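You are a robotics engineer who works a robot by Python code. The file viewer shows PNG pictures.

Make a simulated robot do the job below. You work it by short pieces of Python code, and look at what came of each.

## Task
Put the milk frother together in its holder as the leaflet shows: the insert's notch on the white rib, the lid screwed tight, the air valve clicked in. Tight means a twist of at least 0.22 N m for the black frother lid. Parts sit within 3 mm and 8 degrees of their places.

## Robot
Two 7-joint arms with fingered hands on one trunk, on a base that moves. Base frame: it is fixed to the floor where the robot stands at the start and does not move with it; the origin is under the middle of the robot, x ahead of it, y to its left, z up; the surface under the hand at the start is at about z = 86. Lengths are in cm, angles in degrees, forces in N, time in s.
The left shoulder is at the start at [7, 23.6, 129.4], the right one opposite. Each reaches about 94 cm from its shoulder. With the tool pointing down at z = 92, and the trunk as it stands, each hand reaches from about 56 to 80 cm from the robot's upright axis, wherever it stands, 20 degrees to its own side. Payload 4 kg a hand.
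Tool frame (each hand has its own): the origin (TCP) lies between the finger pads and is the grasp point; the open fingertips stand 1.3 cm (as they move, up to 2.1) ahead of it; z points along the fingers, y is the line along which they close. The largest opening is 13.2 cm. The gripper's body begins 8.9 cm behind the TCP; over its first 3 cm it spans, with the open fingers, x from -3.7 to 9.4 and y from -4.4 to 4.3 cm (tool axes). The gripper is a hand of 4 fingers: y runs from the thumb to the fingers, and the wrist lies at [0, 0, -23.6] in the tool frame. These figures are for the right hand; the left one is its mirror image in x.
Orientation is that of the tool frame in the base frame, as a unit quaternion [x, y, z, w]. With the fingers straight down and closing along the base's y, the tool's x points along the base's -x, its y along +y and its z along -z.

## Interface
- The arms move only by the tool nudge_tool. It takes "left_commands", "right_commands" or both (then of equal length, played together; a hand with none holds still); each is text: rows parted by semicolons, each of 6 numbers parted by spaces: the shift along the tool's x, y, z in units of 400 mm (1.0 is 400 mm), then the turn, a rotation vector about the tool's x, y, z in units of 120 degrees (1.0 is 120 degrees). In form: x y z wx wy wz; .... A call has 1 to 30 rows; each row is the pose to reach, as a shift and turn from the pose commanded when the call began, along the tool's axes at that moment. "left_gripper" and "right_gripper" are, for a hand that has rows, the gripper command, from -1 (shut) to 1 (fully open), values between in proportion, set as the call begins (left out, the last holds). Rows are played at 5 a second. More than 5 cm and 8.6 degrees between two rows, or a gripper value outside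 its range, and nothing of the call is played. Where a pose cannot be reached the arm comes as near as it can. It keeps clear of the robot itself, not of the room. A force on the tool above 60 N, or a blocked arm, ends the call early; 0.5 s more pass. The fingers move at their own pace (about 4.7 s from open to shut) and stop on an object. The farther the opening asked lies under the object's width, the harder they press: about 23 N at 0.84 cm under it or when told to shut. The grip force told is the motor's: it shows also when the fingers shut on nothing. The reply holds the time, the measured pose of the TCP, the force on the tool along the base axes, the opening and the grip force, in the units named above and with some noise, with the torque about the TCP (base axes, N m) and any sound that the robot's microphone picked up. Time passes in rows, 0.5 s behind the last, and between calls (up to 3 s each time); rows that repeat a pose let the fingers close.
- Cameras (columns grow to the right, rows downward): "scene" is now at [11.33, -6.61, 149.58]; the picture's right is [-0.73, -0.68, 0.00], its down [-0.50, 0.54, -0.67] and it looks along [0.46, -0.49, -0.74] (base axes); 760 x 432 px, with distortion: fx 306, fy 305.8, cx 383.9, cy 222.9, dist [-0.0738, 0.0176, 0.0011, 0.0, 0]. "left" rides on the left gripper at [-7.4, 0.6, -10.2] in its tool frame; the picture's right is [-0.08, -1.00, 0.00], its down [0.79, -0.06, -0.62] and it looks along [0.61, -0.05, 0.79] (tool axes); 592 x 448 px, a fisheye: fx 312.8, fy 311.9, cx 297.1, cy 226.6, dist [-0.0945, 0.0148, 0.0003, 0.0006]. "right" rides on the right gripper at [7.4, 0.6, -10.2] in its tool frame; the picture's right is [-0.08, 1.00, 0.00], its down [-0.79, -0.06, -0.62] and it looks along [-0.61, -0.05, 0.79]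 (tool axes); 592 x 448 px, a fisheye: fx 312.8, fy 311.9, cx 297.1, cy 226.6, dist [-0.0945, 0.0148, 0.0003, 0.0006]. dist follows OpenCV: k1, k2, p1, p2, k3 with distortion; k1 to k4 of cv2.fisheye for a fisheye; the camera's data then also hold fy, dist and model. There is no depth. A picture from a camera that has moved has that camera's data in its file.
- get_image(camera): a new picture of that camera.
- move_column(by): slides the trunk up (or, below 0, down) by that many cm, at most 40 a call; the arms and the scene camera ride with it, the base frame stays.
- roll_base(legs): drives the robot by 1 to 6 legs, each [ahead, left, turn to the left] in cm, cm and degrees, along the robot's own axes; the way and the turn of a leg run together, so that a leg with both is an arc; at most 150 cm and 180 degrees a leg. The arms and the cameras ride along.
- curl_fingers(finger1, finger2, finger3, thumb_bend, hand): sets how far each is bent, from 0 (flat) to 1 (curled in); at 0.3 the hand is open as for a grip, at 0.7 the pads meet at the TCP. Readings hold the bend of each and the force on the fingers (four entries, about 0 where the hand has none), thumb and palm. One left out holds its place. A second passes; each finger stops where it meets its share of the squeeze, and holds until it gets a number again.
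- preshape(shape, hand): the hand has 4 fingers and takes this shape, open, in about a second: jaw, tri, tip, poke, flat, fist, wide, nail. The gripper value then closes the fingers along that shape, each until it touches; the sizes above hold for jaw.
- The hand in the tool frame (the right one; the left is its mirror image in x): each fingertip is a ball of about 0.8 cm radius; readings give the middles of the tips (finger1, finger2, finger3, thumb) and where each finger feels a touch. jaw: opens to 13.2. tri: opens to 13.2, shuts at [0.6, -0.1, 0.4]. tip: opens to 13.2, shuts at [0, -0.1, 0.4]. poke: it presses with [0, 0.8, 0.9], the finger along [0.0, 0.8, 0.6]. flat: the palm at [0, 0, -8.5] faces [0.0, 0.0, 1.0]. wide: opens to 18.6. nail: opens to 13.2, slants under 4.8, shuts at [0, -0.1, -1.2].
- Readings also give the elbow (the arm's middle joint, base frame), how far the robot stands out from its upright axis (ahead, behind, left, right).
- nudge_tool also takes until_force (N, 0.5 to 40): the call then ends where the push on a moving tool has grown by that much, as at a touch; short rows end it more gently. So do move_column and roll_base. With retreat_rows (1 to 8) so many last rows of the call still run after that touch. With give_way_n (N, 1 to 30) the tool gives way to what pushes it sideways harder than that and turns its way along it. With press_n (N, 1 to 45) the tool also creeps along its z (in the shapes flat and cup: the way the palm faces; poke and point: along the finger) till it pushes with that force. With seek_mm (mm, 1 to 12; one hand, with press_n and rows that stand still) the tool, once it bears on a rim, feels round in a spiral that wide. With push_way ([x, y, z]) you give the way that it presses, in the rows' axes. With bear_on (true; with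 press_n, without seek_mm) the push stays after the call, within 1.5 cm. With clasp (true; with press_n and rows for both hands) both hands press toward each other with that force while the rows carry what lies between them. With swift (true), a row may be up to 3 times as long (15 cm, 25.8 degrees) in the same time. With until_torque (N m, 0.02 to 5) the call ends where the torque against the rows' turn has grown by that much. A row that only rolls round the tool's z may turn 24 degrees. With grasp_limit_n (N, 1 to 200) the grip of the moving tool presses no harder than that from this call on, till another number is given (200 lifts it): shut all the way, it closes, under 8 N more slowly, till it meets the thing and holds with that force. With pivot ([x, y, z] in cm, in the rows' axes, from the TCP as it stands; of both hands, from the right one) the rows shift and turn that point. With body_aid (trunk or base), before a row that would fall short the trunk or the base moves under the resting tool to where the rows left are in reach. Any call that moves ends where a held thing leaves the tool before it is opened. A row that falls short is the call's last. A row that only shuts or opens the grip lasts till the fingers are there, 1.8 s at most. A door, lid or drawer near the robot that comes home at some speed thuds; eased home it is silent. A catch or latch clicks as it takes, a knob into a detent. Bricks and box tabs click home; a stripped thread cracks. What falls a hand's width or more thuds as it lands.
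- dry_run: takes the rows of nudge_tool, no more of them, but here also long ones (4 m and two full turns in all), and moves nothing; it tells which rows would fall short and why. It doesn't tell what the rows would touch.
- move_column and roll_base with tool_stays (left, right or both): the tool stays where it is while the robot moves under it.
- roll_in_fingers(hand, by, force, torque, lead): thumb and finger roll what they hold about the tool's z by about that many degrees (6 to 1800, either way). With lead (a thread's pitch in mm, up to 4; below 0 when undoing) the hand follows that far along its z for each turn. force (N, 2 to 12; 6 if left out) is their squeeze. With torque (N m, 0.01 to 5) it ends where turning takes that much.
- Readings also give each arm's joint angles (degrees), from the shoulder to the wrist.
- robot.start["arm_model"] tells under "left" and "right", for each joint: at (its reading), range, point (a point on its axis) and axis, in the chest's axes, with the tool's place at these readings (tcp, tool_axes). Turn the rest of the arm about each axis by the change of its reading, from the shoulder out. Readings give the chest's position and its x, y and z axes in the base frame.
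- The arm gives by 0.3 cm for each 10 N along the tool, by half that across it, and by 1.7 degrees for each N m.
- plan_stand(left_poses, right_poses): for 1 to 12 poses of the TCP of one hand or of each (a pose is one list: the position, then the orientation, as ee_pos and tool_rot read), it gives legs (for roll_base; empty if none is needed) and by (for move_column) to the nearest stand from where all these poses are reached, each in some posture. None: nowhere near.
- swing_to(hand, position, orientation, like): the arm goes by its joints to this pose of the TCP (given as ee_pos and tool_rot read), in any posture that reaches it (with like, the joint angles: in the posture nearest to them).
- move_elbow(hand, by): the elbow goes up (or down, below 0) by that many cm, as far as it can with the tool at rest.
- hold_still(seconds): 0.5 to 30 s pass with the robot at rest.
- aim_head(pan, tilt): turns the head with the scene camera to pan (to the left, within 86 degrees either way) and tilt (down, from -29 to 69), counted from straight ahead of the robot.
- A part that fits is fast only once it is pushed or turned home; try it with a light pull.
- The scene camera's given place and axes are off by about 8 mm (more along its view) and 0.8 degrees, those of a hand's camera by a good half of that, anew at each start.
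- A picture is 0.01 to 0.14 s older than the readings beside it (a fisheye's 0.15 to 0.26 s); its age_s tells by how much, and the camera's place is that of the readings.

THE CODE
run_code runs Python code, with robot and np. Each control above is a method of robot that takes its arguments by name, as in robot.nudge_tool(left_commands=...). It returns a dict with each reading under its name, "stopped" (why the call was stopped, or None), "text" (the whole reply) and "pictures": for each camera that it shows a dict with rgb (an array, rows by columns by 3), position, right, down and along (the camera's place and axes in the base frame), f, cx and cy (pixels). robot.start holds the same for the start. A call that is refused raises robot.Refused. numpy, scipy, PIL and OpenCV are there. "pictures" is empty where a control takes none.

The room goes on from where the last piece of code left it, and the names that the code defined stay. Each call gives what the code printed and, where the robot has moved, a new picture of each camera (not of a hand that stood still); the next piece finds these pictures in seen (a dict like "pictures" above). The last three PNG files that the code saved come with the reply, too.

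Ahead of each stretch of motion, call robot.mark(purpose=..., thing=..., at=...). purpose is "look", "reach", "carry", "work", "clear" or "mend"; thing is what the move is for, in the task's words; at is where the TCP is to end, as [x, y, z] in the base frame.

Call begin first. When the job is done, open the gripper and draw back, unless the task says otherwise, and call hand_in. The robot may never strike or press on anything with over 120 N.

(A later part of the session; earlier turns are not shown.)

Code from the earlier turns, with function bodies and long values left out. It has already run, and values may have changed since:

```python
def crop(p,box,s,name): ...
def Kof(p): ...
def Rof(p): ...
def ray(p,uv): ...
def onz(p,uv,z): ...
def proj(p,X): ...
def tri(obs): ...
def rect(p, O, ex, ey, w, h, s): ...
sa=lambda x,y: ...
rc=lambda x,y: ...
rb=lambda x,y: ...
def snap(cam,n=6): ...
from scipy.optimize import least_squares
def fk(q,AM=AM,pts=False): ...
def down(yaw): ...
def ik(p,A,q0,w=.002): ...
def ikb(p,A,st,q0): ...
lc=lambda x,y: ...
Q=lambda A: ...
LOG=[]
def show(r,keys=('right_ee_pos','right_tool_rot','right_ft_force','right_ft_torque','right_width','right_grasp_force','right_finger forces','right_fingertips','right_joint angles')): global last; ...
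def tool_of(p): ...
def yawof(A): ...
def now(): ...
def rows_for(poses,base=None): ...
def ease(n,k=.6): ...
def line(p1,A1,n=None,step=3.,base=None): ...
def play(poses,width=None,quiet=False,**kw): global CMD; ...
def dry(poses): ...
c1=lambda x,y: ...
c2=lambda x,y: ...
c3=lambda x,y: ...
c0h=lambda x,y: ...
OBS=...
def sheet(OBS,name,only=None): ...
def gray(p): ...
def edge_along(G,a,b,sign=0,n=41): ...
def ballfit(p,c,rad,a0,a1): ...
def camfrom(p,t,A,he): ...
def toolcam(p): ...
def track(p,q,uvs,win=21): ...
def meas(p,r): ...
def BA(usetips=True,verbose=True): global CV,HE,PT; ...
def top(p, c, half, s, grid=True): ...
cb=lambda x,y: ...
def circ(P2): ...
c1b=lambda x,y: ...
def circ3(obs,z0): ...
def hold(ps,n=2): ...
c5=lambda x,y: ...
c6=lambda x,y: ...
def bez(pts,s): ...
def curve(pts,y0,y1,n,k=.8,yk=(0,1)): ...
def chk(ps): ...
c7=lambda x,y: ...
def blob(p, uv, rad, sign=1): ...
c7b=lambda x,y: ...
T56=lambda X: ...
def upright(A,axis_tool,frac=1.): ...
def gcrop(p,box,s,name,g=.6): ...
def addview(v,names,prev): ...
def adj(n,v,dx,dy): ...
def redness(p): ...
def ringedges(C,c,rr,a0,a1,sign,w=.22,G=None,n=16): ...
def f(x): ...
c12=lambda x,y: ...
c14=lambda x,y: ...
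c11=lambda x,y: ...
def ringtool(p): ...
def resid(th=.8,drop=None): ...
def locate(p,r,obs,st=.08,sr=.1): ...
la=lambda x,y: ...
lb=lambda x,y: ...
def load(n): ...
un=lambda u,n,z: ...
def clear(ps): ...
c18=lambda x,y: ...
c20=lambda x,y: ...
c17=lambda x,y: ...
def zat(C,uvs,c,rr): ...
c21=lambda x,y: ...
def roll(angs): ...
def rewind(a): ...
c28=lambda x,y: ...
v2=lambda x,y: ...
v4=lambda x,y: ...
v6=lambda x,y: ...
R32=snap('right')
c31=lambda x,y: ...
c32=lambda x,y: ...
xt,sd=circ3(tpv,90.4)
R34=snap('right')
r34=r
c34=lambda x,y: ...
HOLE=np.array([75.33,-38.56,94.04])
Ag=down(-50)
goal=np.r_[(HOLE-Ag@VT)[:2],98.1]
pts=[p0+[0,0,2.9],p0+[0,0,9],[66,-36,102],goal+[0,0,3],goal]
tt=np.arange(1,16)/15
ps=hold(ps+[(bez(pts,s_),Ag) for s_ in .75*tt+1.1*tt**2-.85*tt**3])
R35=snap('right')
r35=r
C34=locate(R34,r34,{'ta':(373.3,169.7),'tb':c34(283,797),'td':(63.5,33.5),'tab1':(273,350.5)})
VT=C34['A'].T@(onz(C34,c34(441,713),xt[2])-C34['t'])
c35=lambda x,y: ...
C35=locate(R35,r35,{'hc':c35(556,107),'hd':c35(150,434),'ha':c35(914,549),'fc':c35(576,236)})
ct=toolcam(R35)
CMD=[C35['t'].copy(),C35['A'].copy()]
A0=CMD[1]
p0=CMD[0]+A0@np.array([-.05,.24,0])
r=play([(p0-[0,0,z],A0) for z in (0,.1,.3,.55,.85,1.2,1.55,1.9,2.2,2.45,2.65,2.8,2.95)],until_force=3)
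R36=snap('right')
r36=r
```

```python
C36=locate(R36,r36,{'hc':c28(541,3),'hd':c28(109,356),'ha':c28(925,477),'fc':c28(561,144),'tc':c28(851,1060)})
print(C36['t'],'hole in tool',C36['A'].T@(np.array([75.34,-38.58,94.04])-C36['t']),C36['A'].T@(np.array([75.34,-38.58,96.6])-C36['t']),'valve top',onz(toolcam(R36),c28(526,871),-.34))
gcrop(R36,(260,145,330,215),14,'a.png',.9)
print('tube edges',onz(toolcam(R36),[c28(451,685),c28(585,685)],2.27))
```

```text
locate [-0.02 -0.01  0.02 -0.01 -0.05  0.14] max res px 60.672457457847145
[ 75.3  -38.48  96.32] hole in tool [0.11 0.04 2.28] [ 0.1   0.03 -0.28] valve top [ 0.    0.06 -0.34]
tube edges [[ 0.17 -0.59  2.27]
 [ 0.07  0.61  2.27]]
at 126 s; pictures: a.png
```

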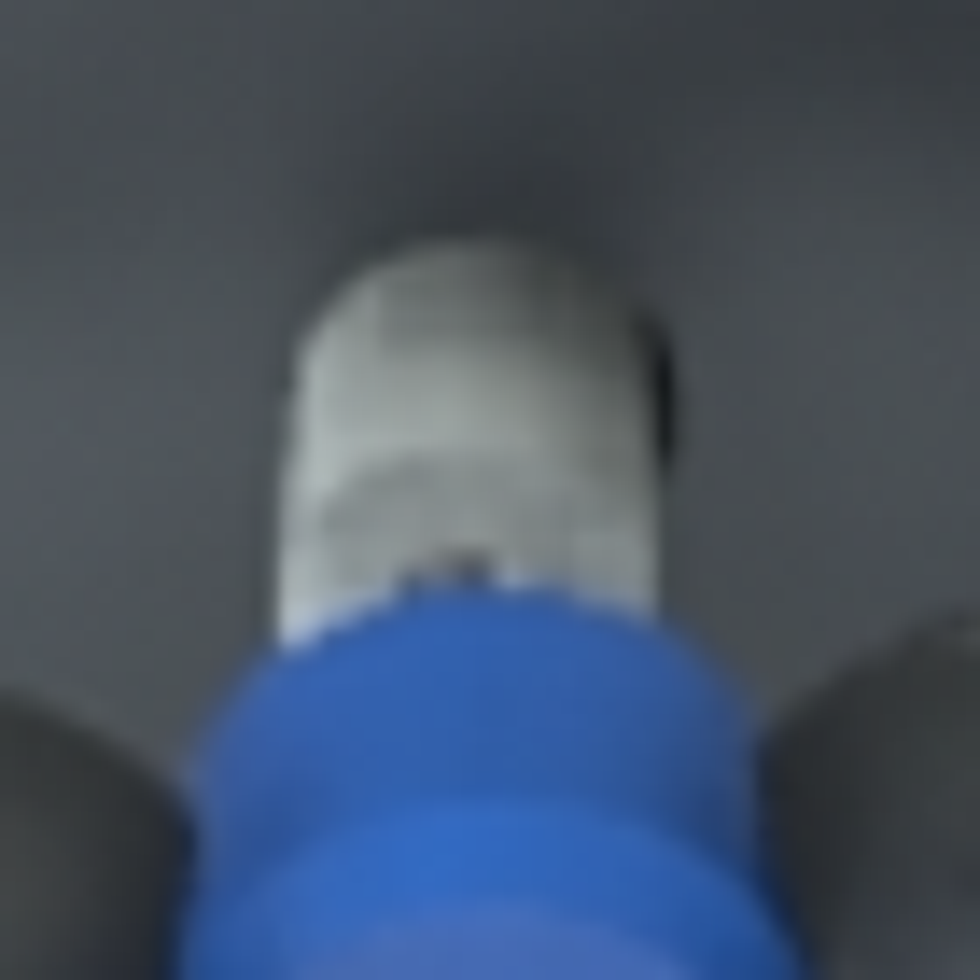

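```python
robot.mark(purpose='work',thing='air valve',at=[75.36,-38.55,95.0])
CMD=[C36['t'].copy(),C36['A'].copy()];A0=CMD[1]
p0=CMD[0]+A0@np.array([.08,0.01,0])
r=play([(p0-[0,0,z],A0) for z in np.r_[0,np.arange(.12,1.7,.12)]],width=0,grasp_limit_n=20,until_force=14)
print([l for l in r['text'].split('\n') if not l.startswith(('left','right','chest','head','stands','robot','trunk'))])
R37=snap('right'); r37=r
gcrop(R37,(190,50,410,280),5,'b.png',.7)
```

```text
t 129.1 stopped None
   right_ee_pos [75.52, -38.6, 95.14]
   right_tool_rot [0.908, -0.419, 0.001, -0.003]
   right_ft_force [-0.6, -1.0, 8.7]
   right_ft_torque [0.0, 0.05, 0.04]
   right_width 1.38
   right_grasp_force 19.8
   right_finger forces [0.1, 20.8, 0.1, 0.0, 20.0, 0.0]
   right_fingertips [[2.25, 7.85, 0.29], [0.05, 1.44, 0.5], [-2.31, 7.78, 0.31], [0.01, -1.5, 0.25]]
   right_joint angles [-50.2, 131.0, -1.2, 75.2, -35.4, 37.1, -78.6]
  * right_touch [None, [-0.04, 0.98, 0.47], None, [0.12, -0.85, 0.35]]
  * right joints allow a turn about the tool's z of [270.0, -120.0]
  tool(cam) [ 75.41 -38.57  95.24] -49.58 [0.16 0.27] cmd [ 75.34 -38.55  94.64] -49.42
['t: 129.1']
at 129 s; pictures: scene, right, b.png
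```

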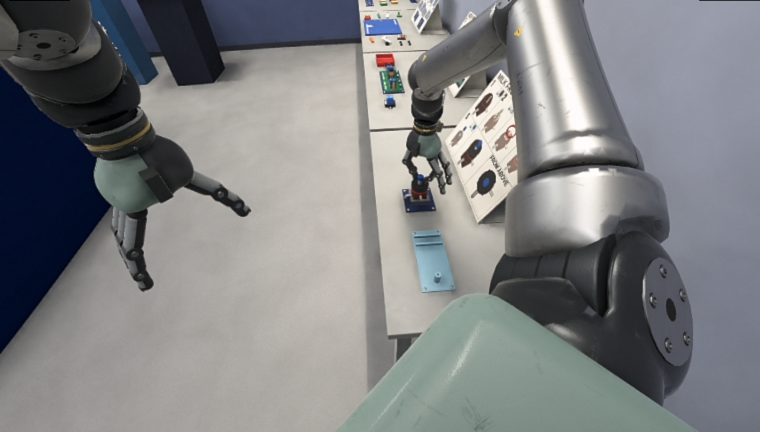

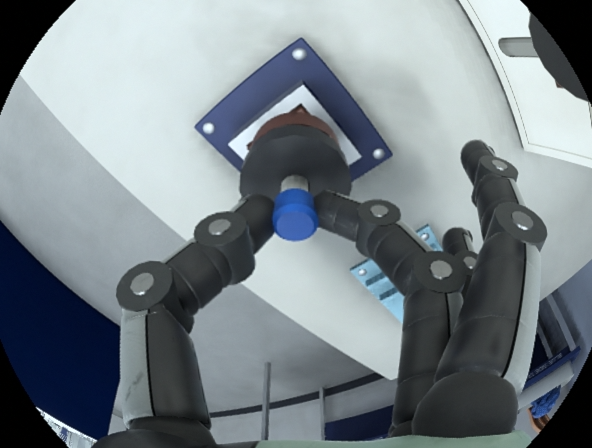

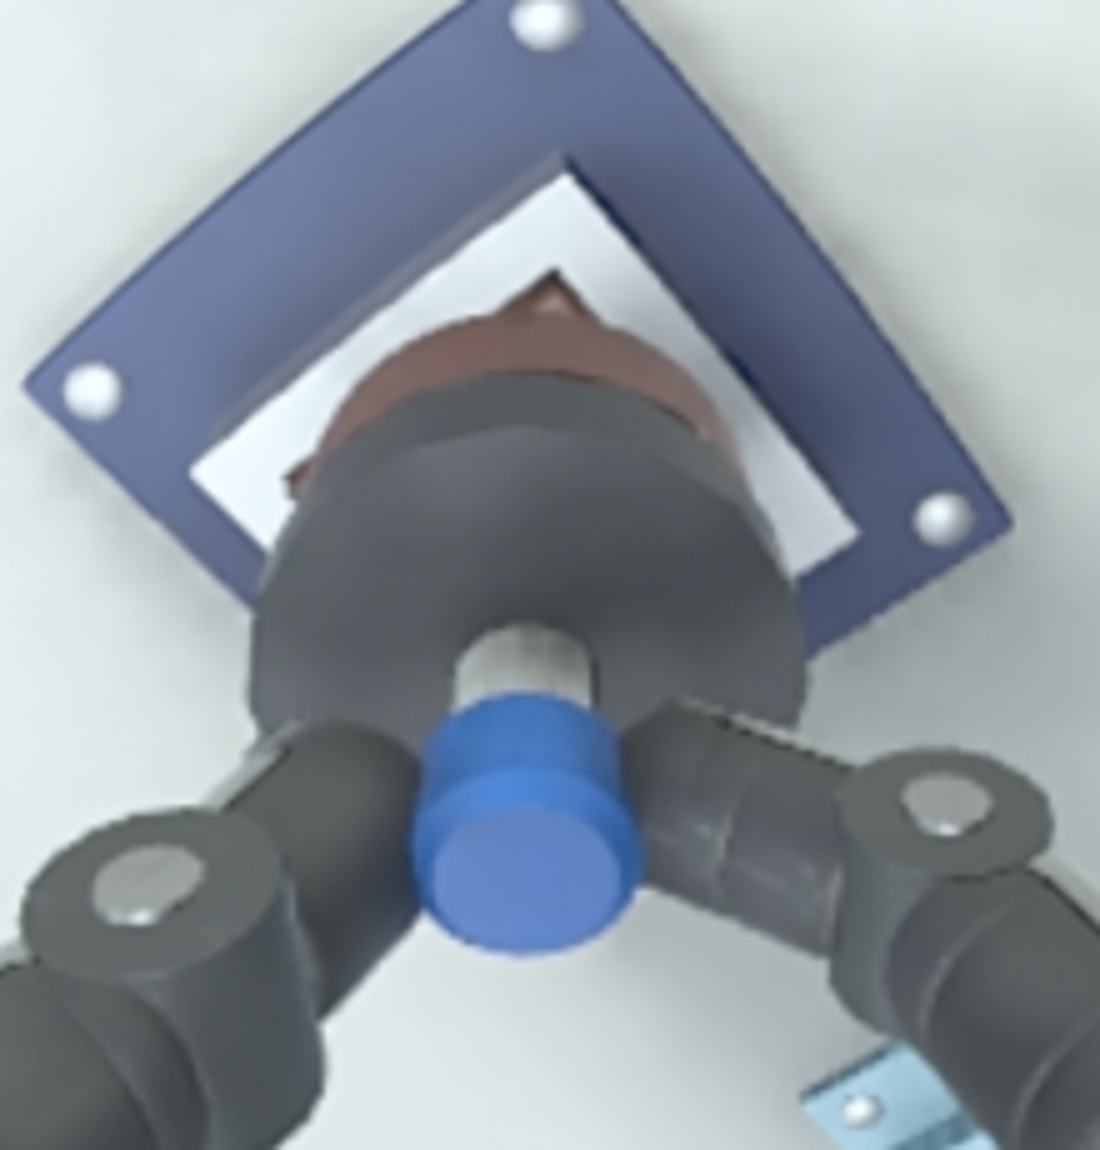

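```python
p0,A0=CMD
r=play([(p0-[0,0,z],A0) for z in np.arange(.1,.65,.1)],until_force=13)
print([l for l in r['text'].split('\n') if not l.startswith(('left','right','chest','head','stands','robot','trunk'))])
R38=snap('right'); r38=r
gcrop(R38,(190,50,410,280),5,'b.png',.7)
```

```text
t 130.6 stopped None
   right_ee_pos [75.5, -38.5, 94.73]
   right_tool_rot [0.908, -0.419, 0.001, -0.003]
   right_ft_force [-0.4, -0.8, 13.9]
   right_ft_torque [-0.01, 0.03, 0.04]
   right_width 1.4
   right_grasp_force 19.9
   right_finger forces [0.1, 21.9, 0.0, 0.0, 21.5, 0.0]
   right_fingertips [[2.25, 7.85, 0.29], [-0.02, 1.4, 0.3], [-2.31, 7.78, 0.31], [0.01, -1.5, 0.25]]
   right_joint angles [-50.9, 130.8, -1.0, 74.9, -34.9, 36.8, -78.5]
  * right_touch [None, [0.03, 0.91, 0.36], None, [0.11, -0.83, 0.24]]
  * right joints allow a turn about the tool's z of [270.0, -120.0]
  * heard snap
  tool(cam) [ 75.43 -38.54  94.91] -49.59 [0.21 0.28] cmd [ 75.34 -38.55  94.04] -49.42
['t: 130.6', 'heard: snap']
at 131 s; pictures: scene, right, b.png
```

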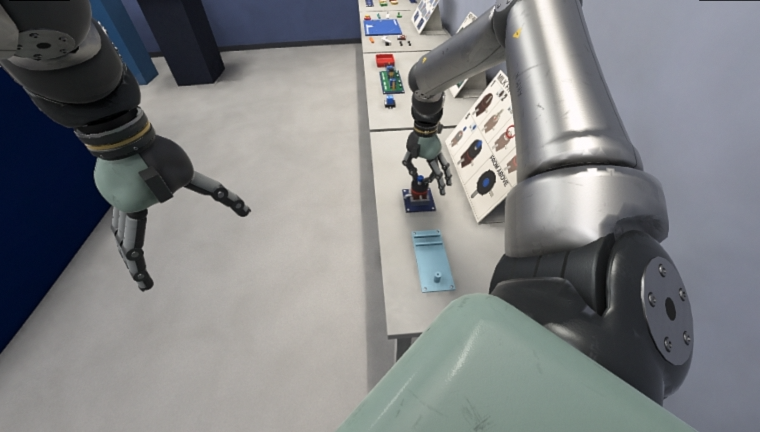

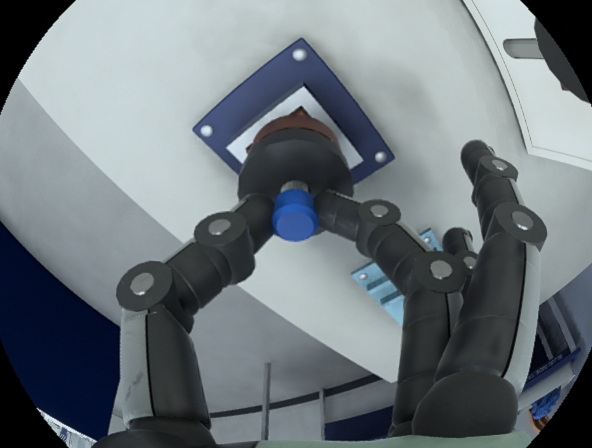

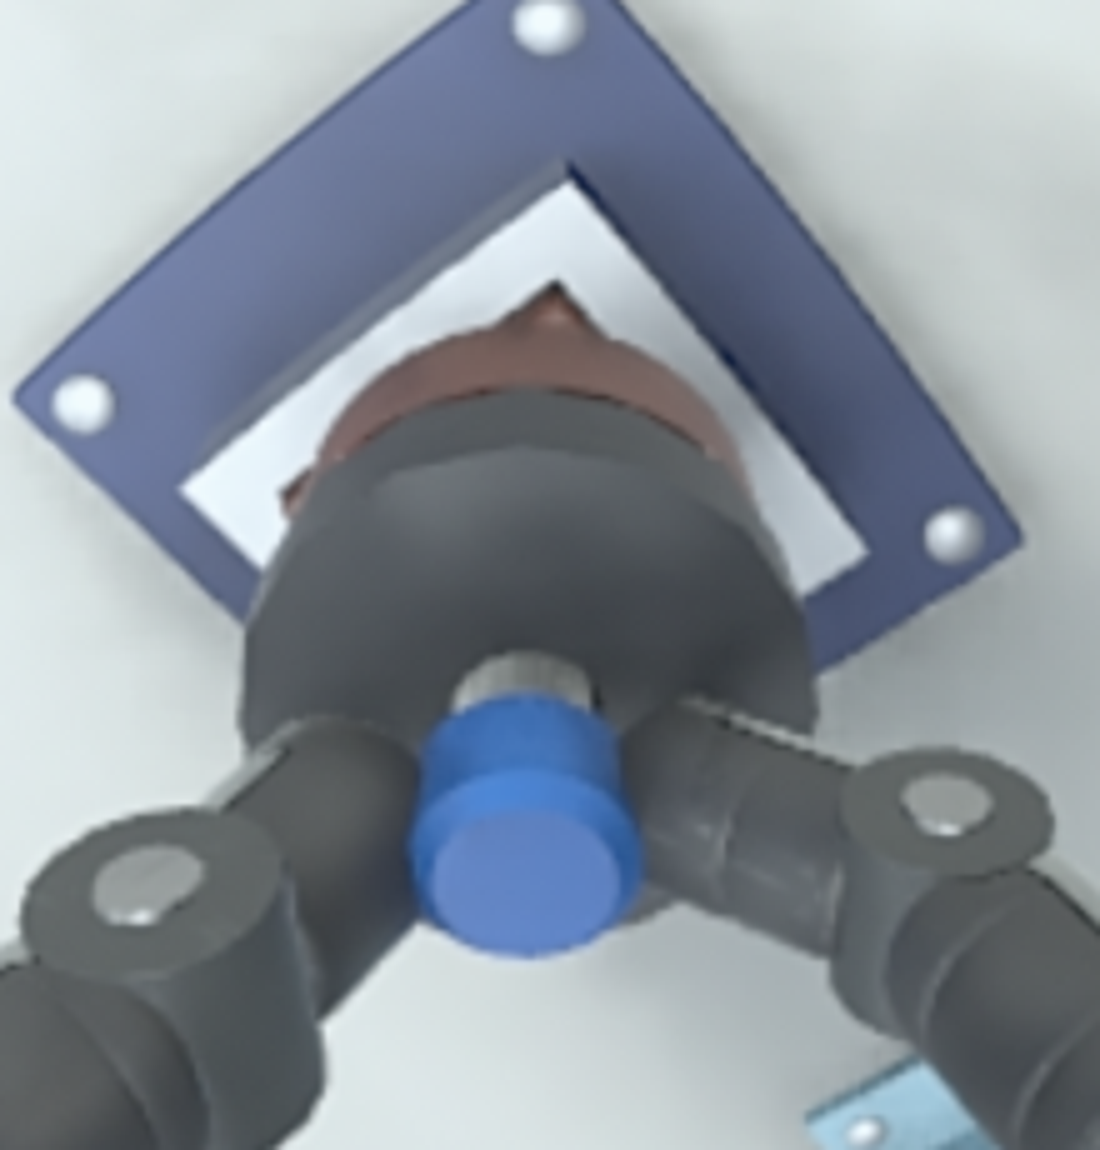

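```python
p0,A0=CMD
r=play([(p0+[0,0,z],A0) for z in (.3,.6,.85,1.0,1.12,1.2,1.2,1.2)])
R39=snap('right'); r39=r
gcrop(R39,(190,50,410,280),5,'b.png',.7)
```

```text
t 132.3 stopped None
   right_ee_pos [75.36, -38.76, 95.26]
   right_tool_rot [0.908, -0.419, 0.0, -0.002]
   right_ft_force [0.4, 0.1, 0.3]
   right_ft_torque [0.03, 0.01, -0.01]
   right_width 1.37
   right_grasp_force 20.1
   right_finger forces [0.1, 19.6, 0.1, 0.0, 19.6, 0.0]
   right_fingertips [[2.25, 7.85, 0.29], [0.05, 1.38, 0.56], [-2.31, 7.78, 0.31], [0.01, -1.5, 0.25]]
   right_joint angles [-49.5, 131.0, -1.7, 75.6, -35.6, 37.1, -78.7]
  * left_mean force [-0.12, -0.15, -0.02]
  * right_mean force [0.08, 0.17, -0.12]
  * right_touch [None, [-0.02, 0.84, 0.48], None, [0.1, -0.89, 0.3]]
  * right joints allow a turn about the tool's z of [270.0, -120.0]
  tool(cam) [ 75.51 -38.62  95.44] -49.65 [0.15 0.3 ] cmd [ 75.34 -38.55  95.24] -49.42
at 132 s; pictures: scene, right, b.png
```

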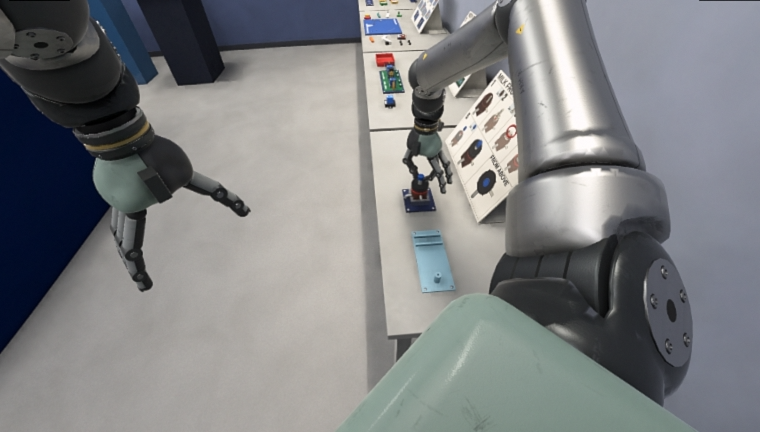

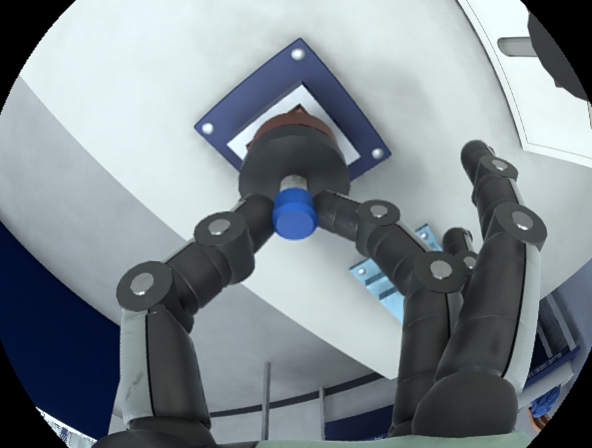

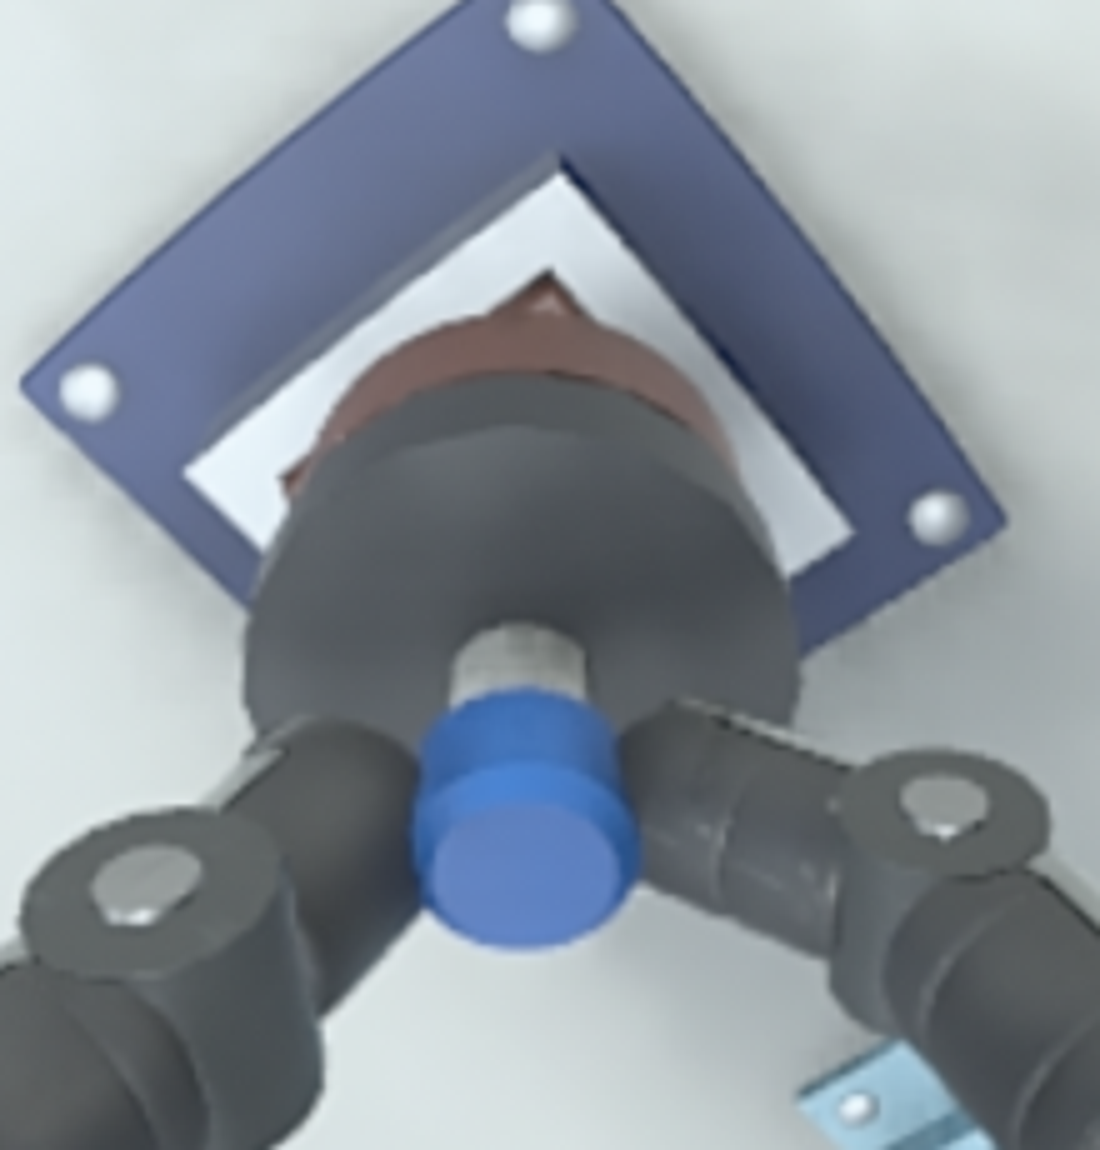

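```python
for nm,p,rr,a,b,c_,d,tp_ in [('37',R37,r37,(546,20),(93,391),(943,519),(567,172),(526,879)),('38',R38,r38,(549,24),(83,405),(955,535),(571,181),(526,883)),('39',R39,r39,(541,21),(89,393),(938,518),(561,172),(525,874))]:
    C=locate(p,rr,{'hc':c28(*a),'hd':c28(*b),'ha':c28(*c_),'fc':c28(*d)}); print(nm,C['t'],'valve top z',least_squares(lambda z:onz(C,c28(*tp_),z[0])[:2]-[75.34,-38.58],[95.4]).x)
p0,A0=CMD
r=play([(p0-[0,0,z],A0) for z in (.12,.24,.34,.34,.34)])
R40=snap('right'); r40=r
gcrop(R40,(190,50,410,280),5,'b.png',.7)
```

```text
locate [-0.05  0.03  0.1   0.01  0.03 -0.03] max res px 0.21741824066651816
37 [ 75.41 -38.56  95.29] valve top z [95.69]
locate [-0.03 -0.02 -0.05 -0.    0.05 -0.04] max res px 0.30747473629895694
38 [ 75.43 -38.54  94.77] valve top z [95.22]
locate [-0.05  0.08 -0.01  0.01  0.03 -0.05] max res px 0.19875457917933662
39 [ 75.39 -38.61  95.34] valve top z [95.64]
t 133.4 stopped None
   right_ee_pos [75.46, -38.77, 94.84]
   right_tool_rot [0.908, -0.419, 0.0, -0.002]
   right_ft_force [-0.1, 0.4, 0.2]
   right_ft_torque [-0.04, 0.01, -0.03]
   right_width 1.37
   right_grasp_force 19.9
   right_finger forces [0.0, 19.6, 0.1, 0.0, 19.5, 0.1]
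   right_fingertips [[2.25, 7.85, 0.29], [0.05, 1.38, 0.56], [-2.31, 7.78, 0.31], [0.01, -1.5, 0.25]]
   right_joint angles [-50.1, 130.9, -1.5, 75.4, -35.2, 37.0, -78.6]
  * left_mean force [0.17, 0.27, -0.03]
  * right_mean force [0.02, -0.62, -0.45]
  * right_touch [None, [0.0, 0.9, 0.52], None, [0.06, -0.94, 0.25]]
  * right joints allow a turn about the tool's z of [270.0, -120.0]
  tool(cam) [ 75.45 -38.66  94.97] -49.61 [0.04 0.27] cmd [ 75.34 -38.55  94.9 ] -49.42
at 133 s; pictures: scene, right, b.png
```

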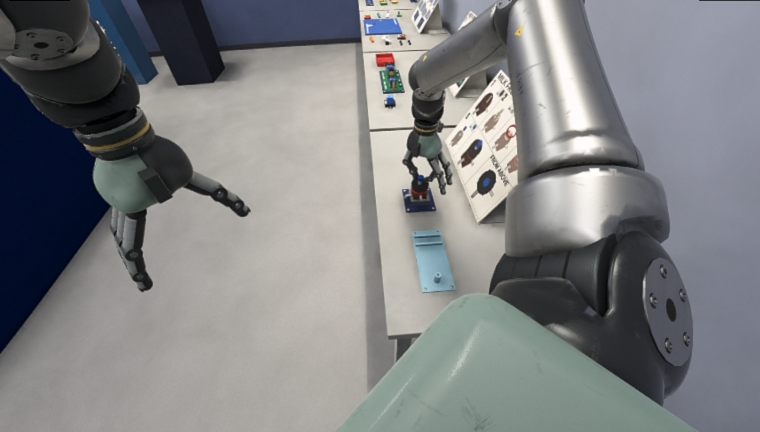

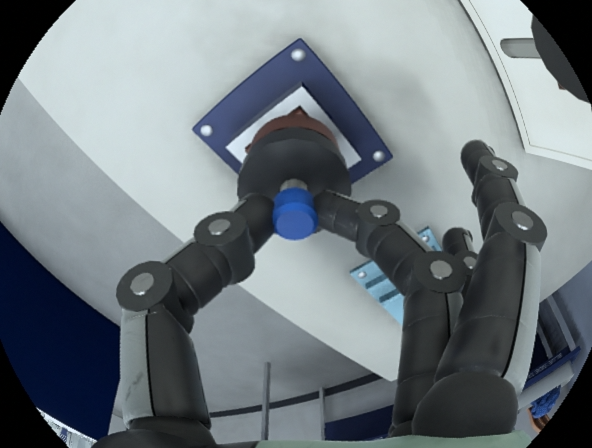

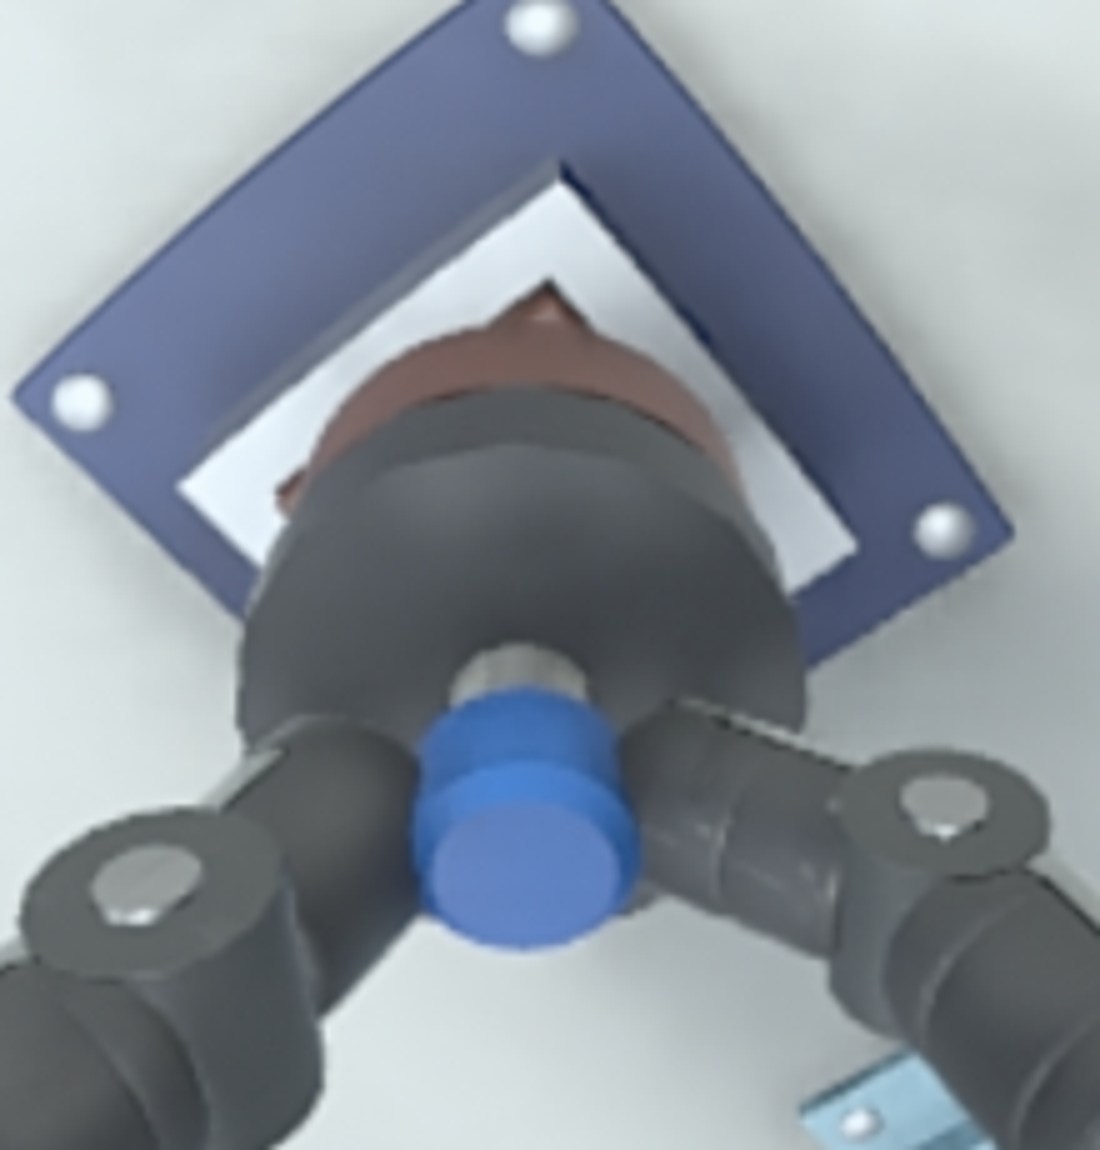

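```python
p0,A0=CMD
end=p0+[-3,1.5,11]
robot.mark(purpose='clear',thing='air valve',at=[float(v) for v in end])
ps=[(p0,A0)]*2+[(bez([p0,p0+[0,0,6],end],s_),A0) for s_ in ease(8,.8)]
r=play(hold(ps,1),width=8)
print([l for l in r['text'].split('\n') if l.startswith('heard')])
R41=snap('right'); r41=r; S41=snap('scene')
gcrop(R41,(220,0,400,160),6,'b.png',.7); gcrop(S41,(390,160,450,225),14,'a.png',.8)
print([(q['t'],q['heard']) for q in LOG if 'heard' in q])
```

```text
t 137.7 stopped None
   right_ee_pos [72.48, -37.24, 106.09]
   right_tool_rot [0.908, -0.419, 0.0, -0.002]
   right_ft_force [-0.4, -0.2, -0.8]
   right_ft_torque [0.04, -0.03, -0.02]
   right_width 7.99
   right_grasp_force 0.0
   right_finger forces [0.0, 0.0, 0.1, 0.1, 0.1, 0.0]
   right_fingertips [[2.38, 9.98, -0.91], [-0.05, 4.87, 0.44], [-2.34, 9.84, -0.98], [0.0, -4.94, 0.39]]
   right_joint angles [-29.7, 135.3, -8.7, 86.2, -44.0, 40.8, -79.6]
  * right joints allow a turn about the tool's z of [270.0, -100.0]
  tool(cam) [ 72.47 -37.12 106.07] -49.6 [0.1  0.32] cmd [ 72.34 -37.05 105.9 ] -49.42
[]
[(130.6, 'snap')]
at 138 s; pictures: scene, right, b.png, a.png
```

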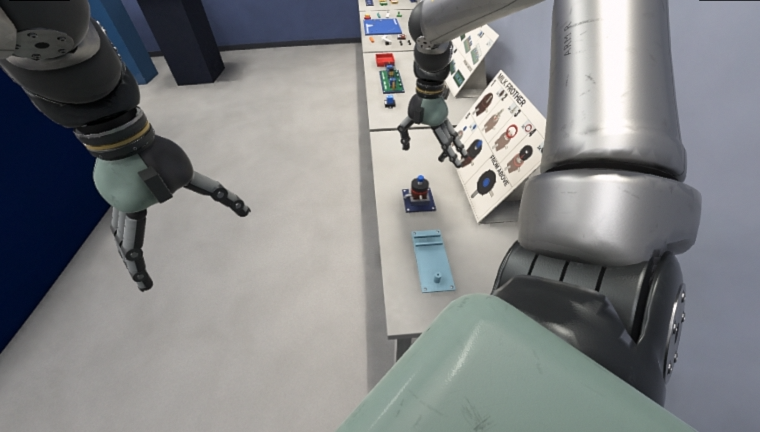

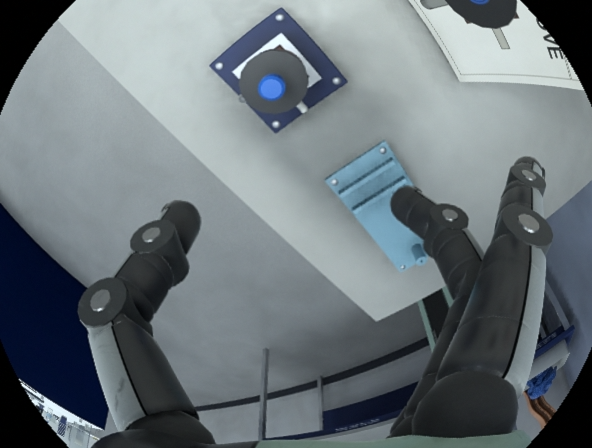

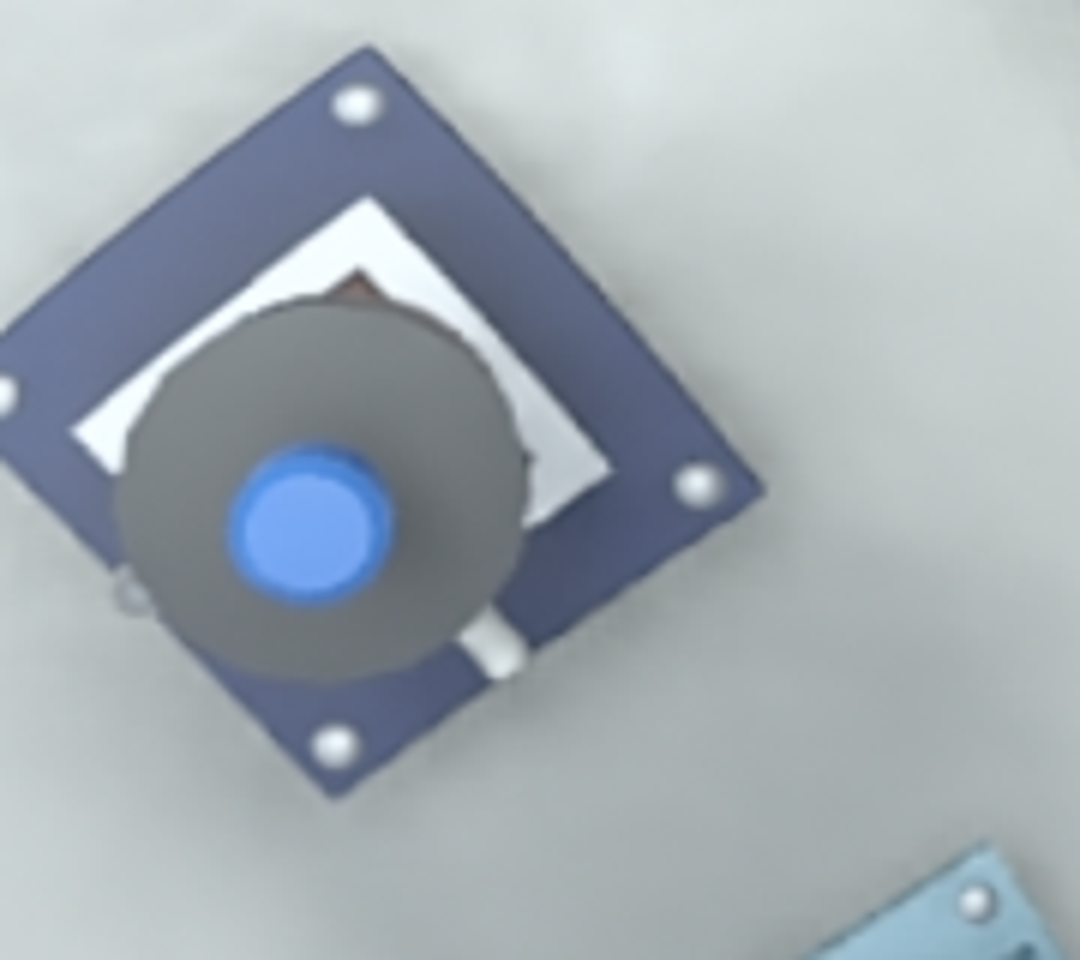

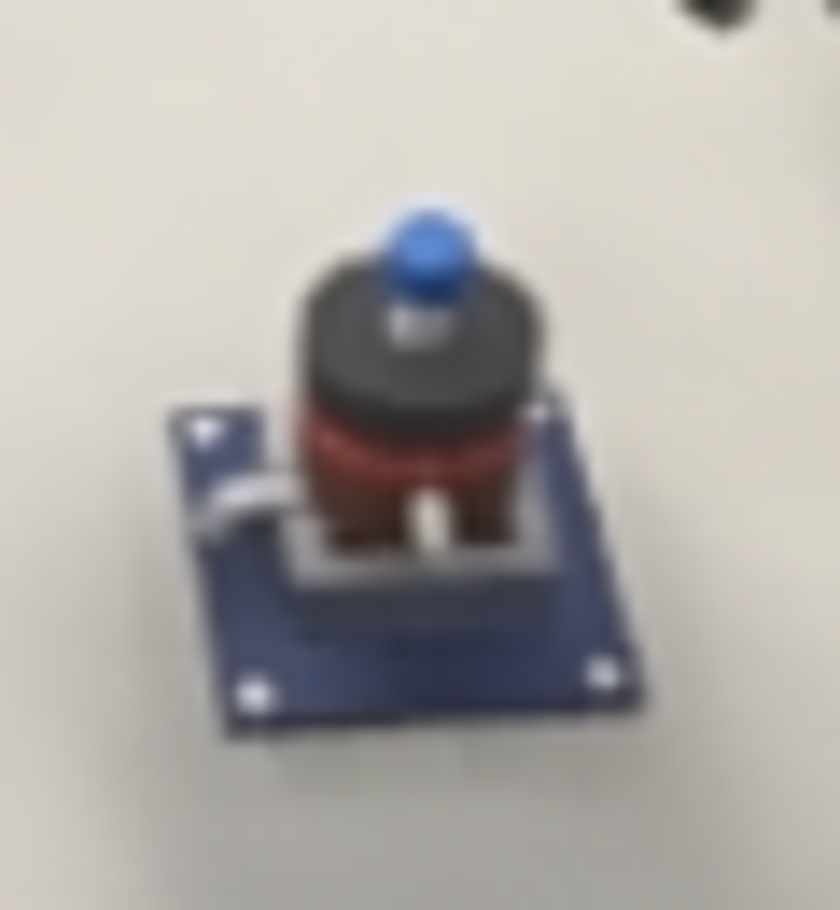

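Request:
hand_in()

```text
Handed in.
```

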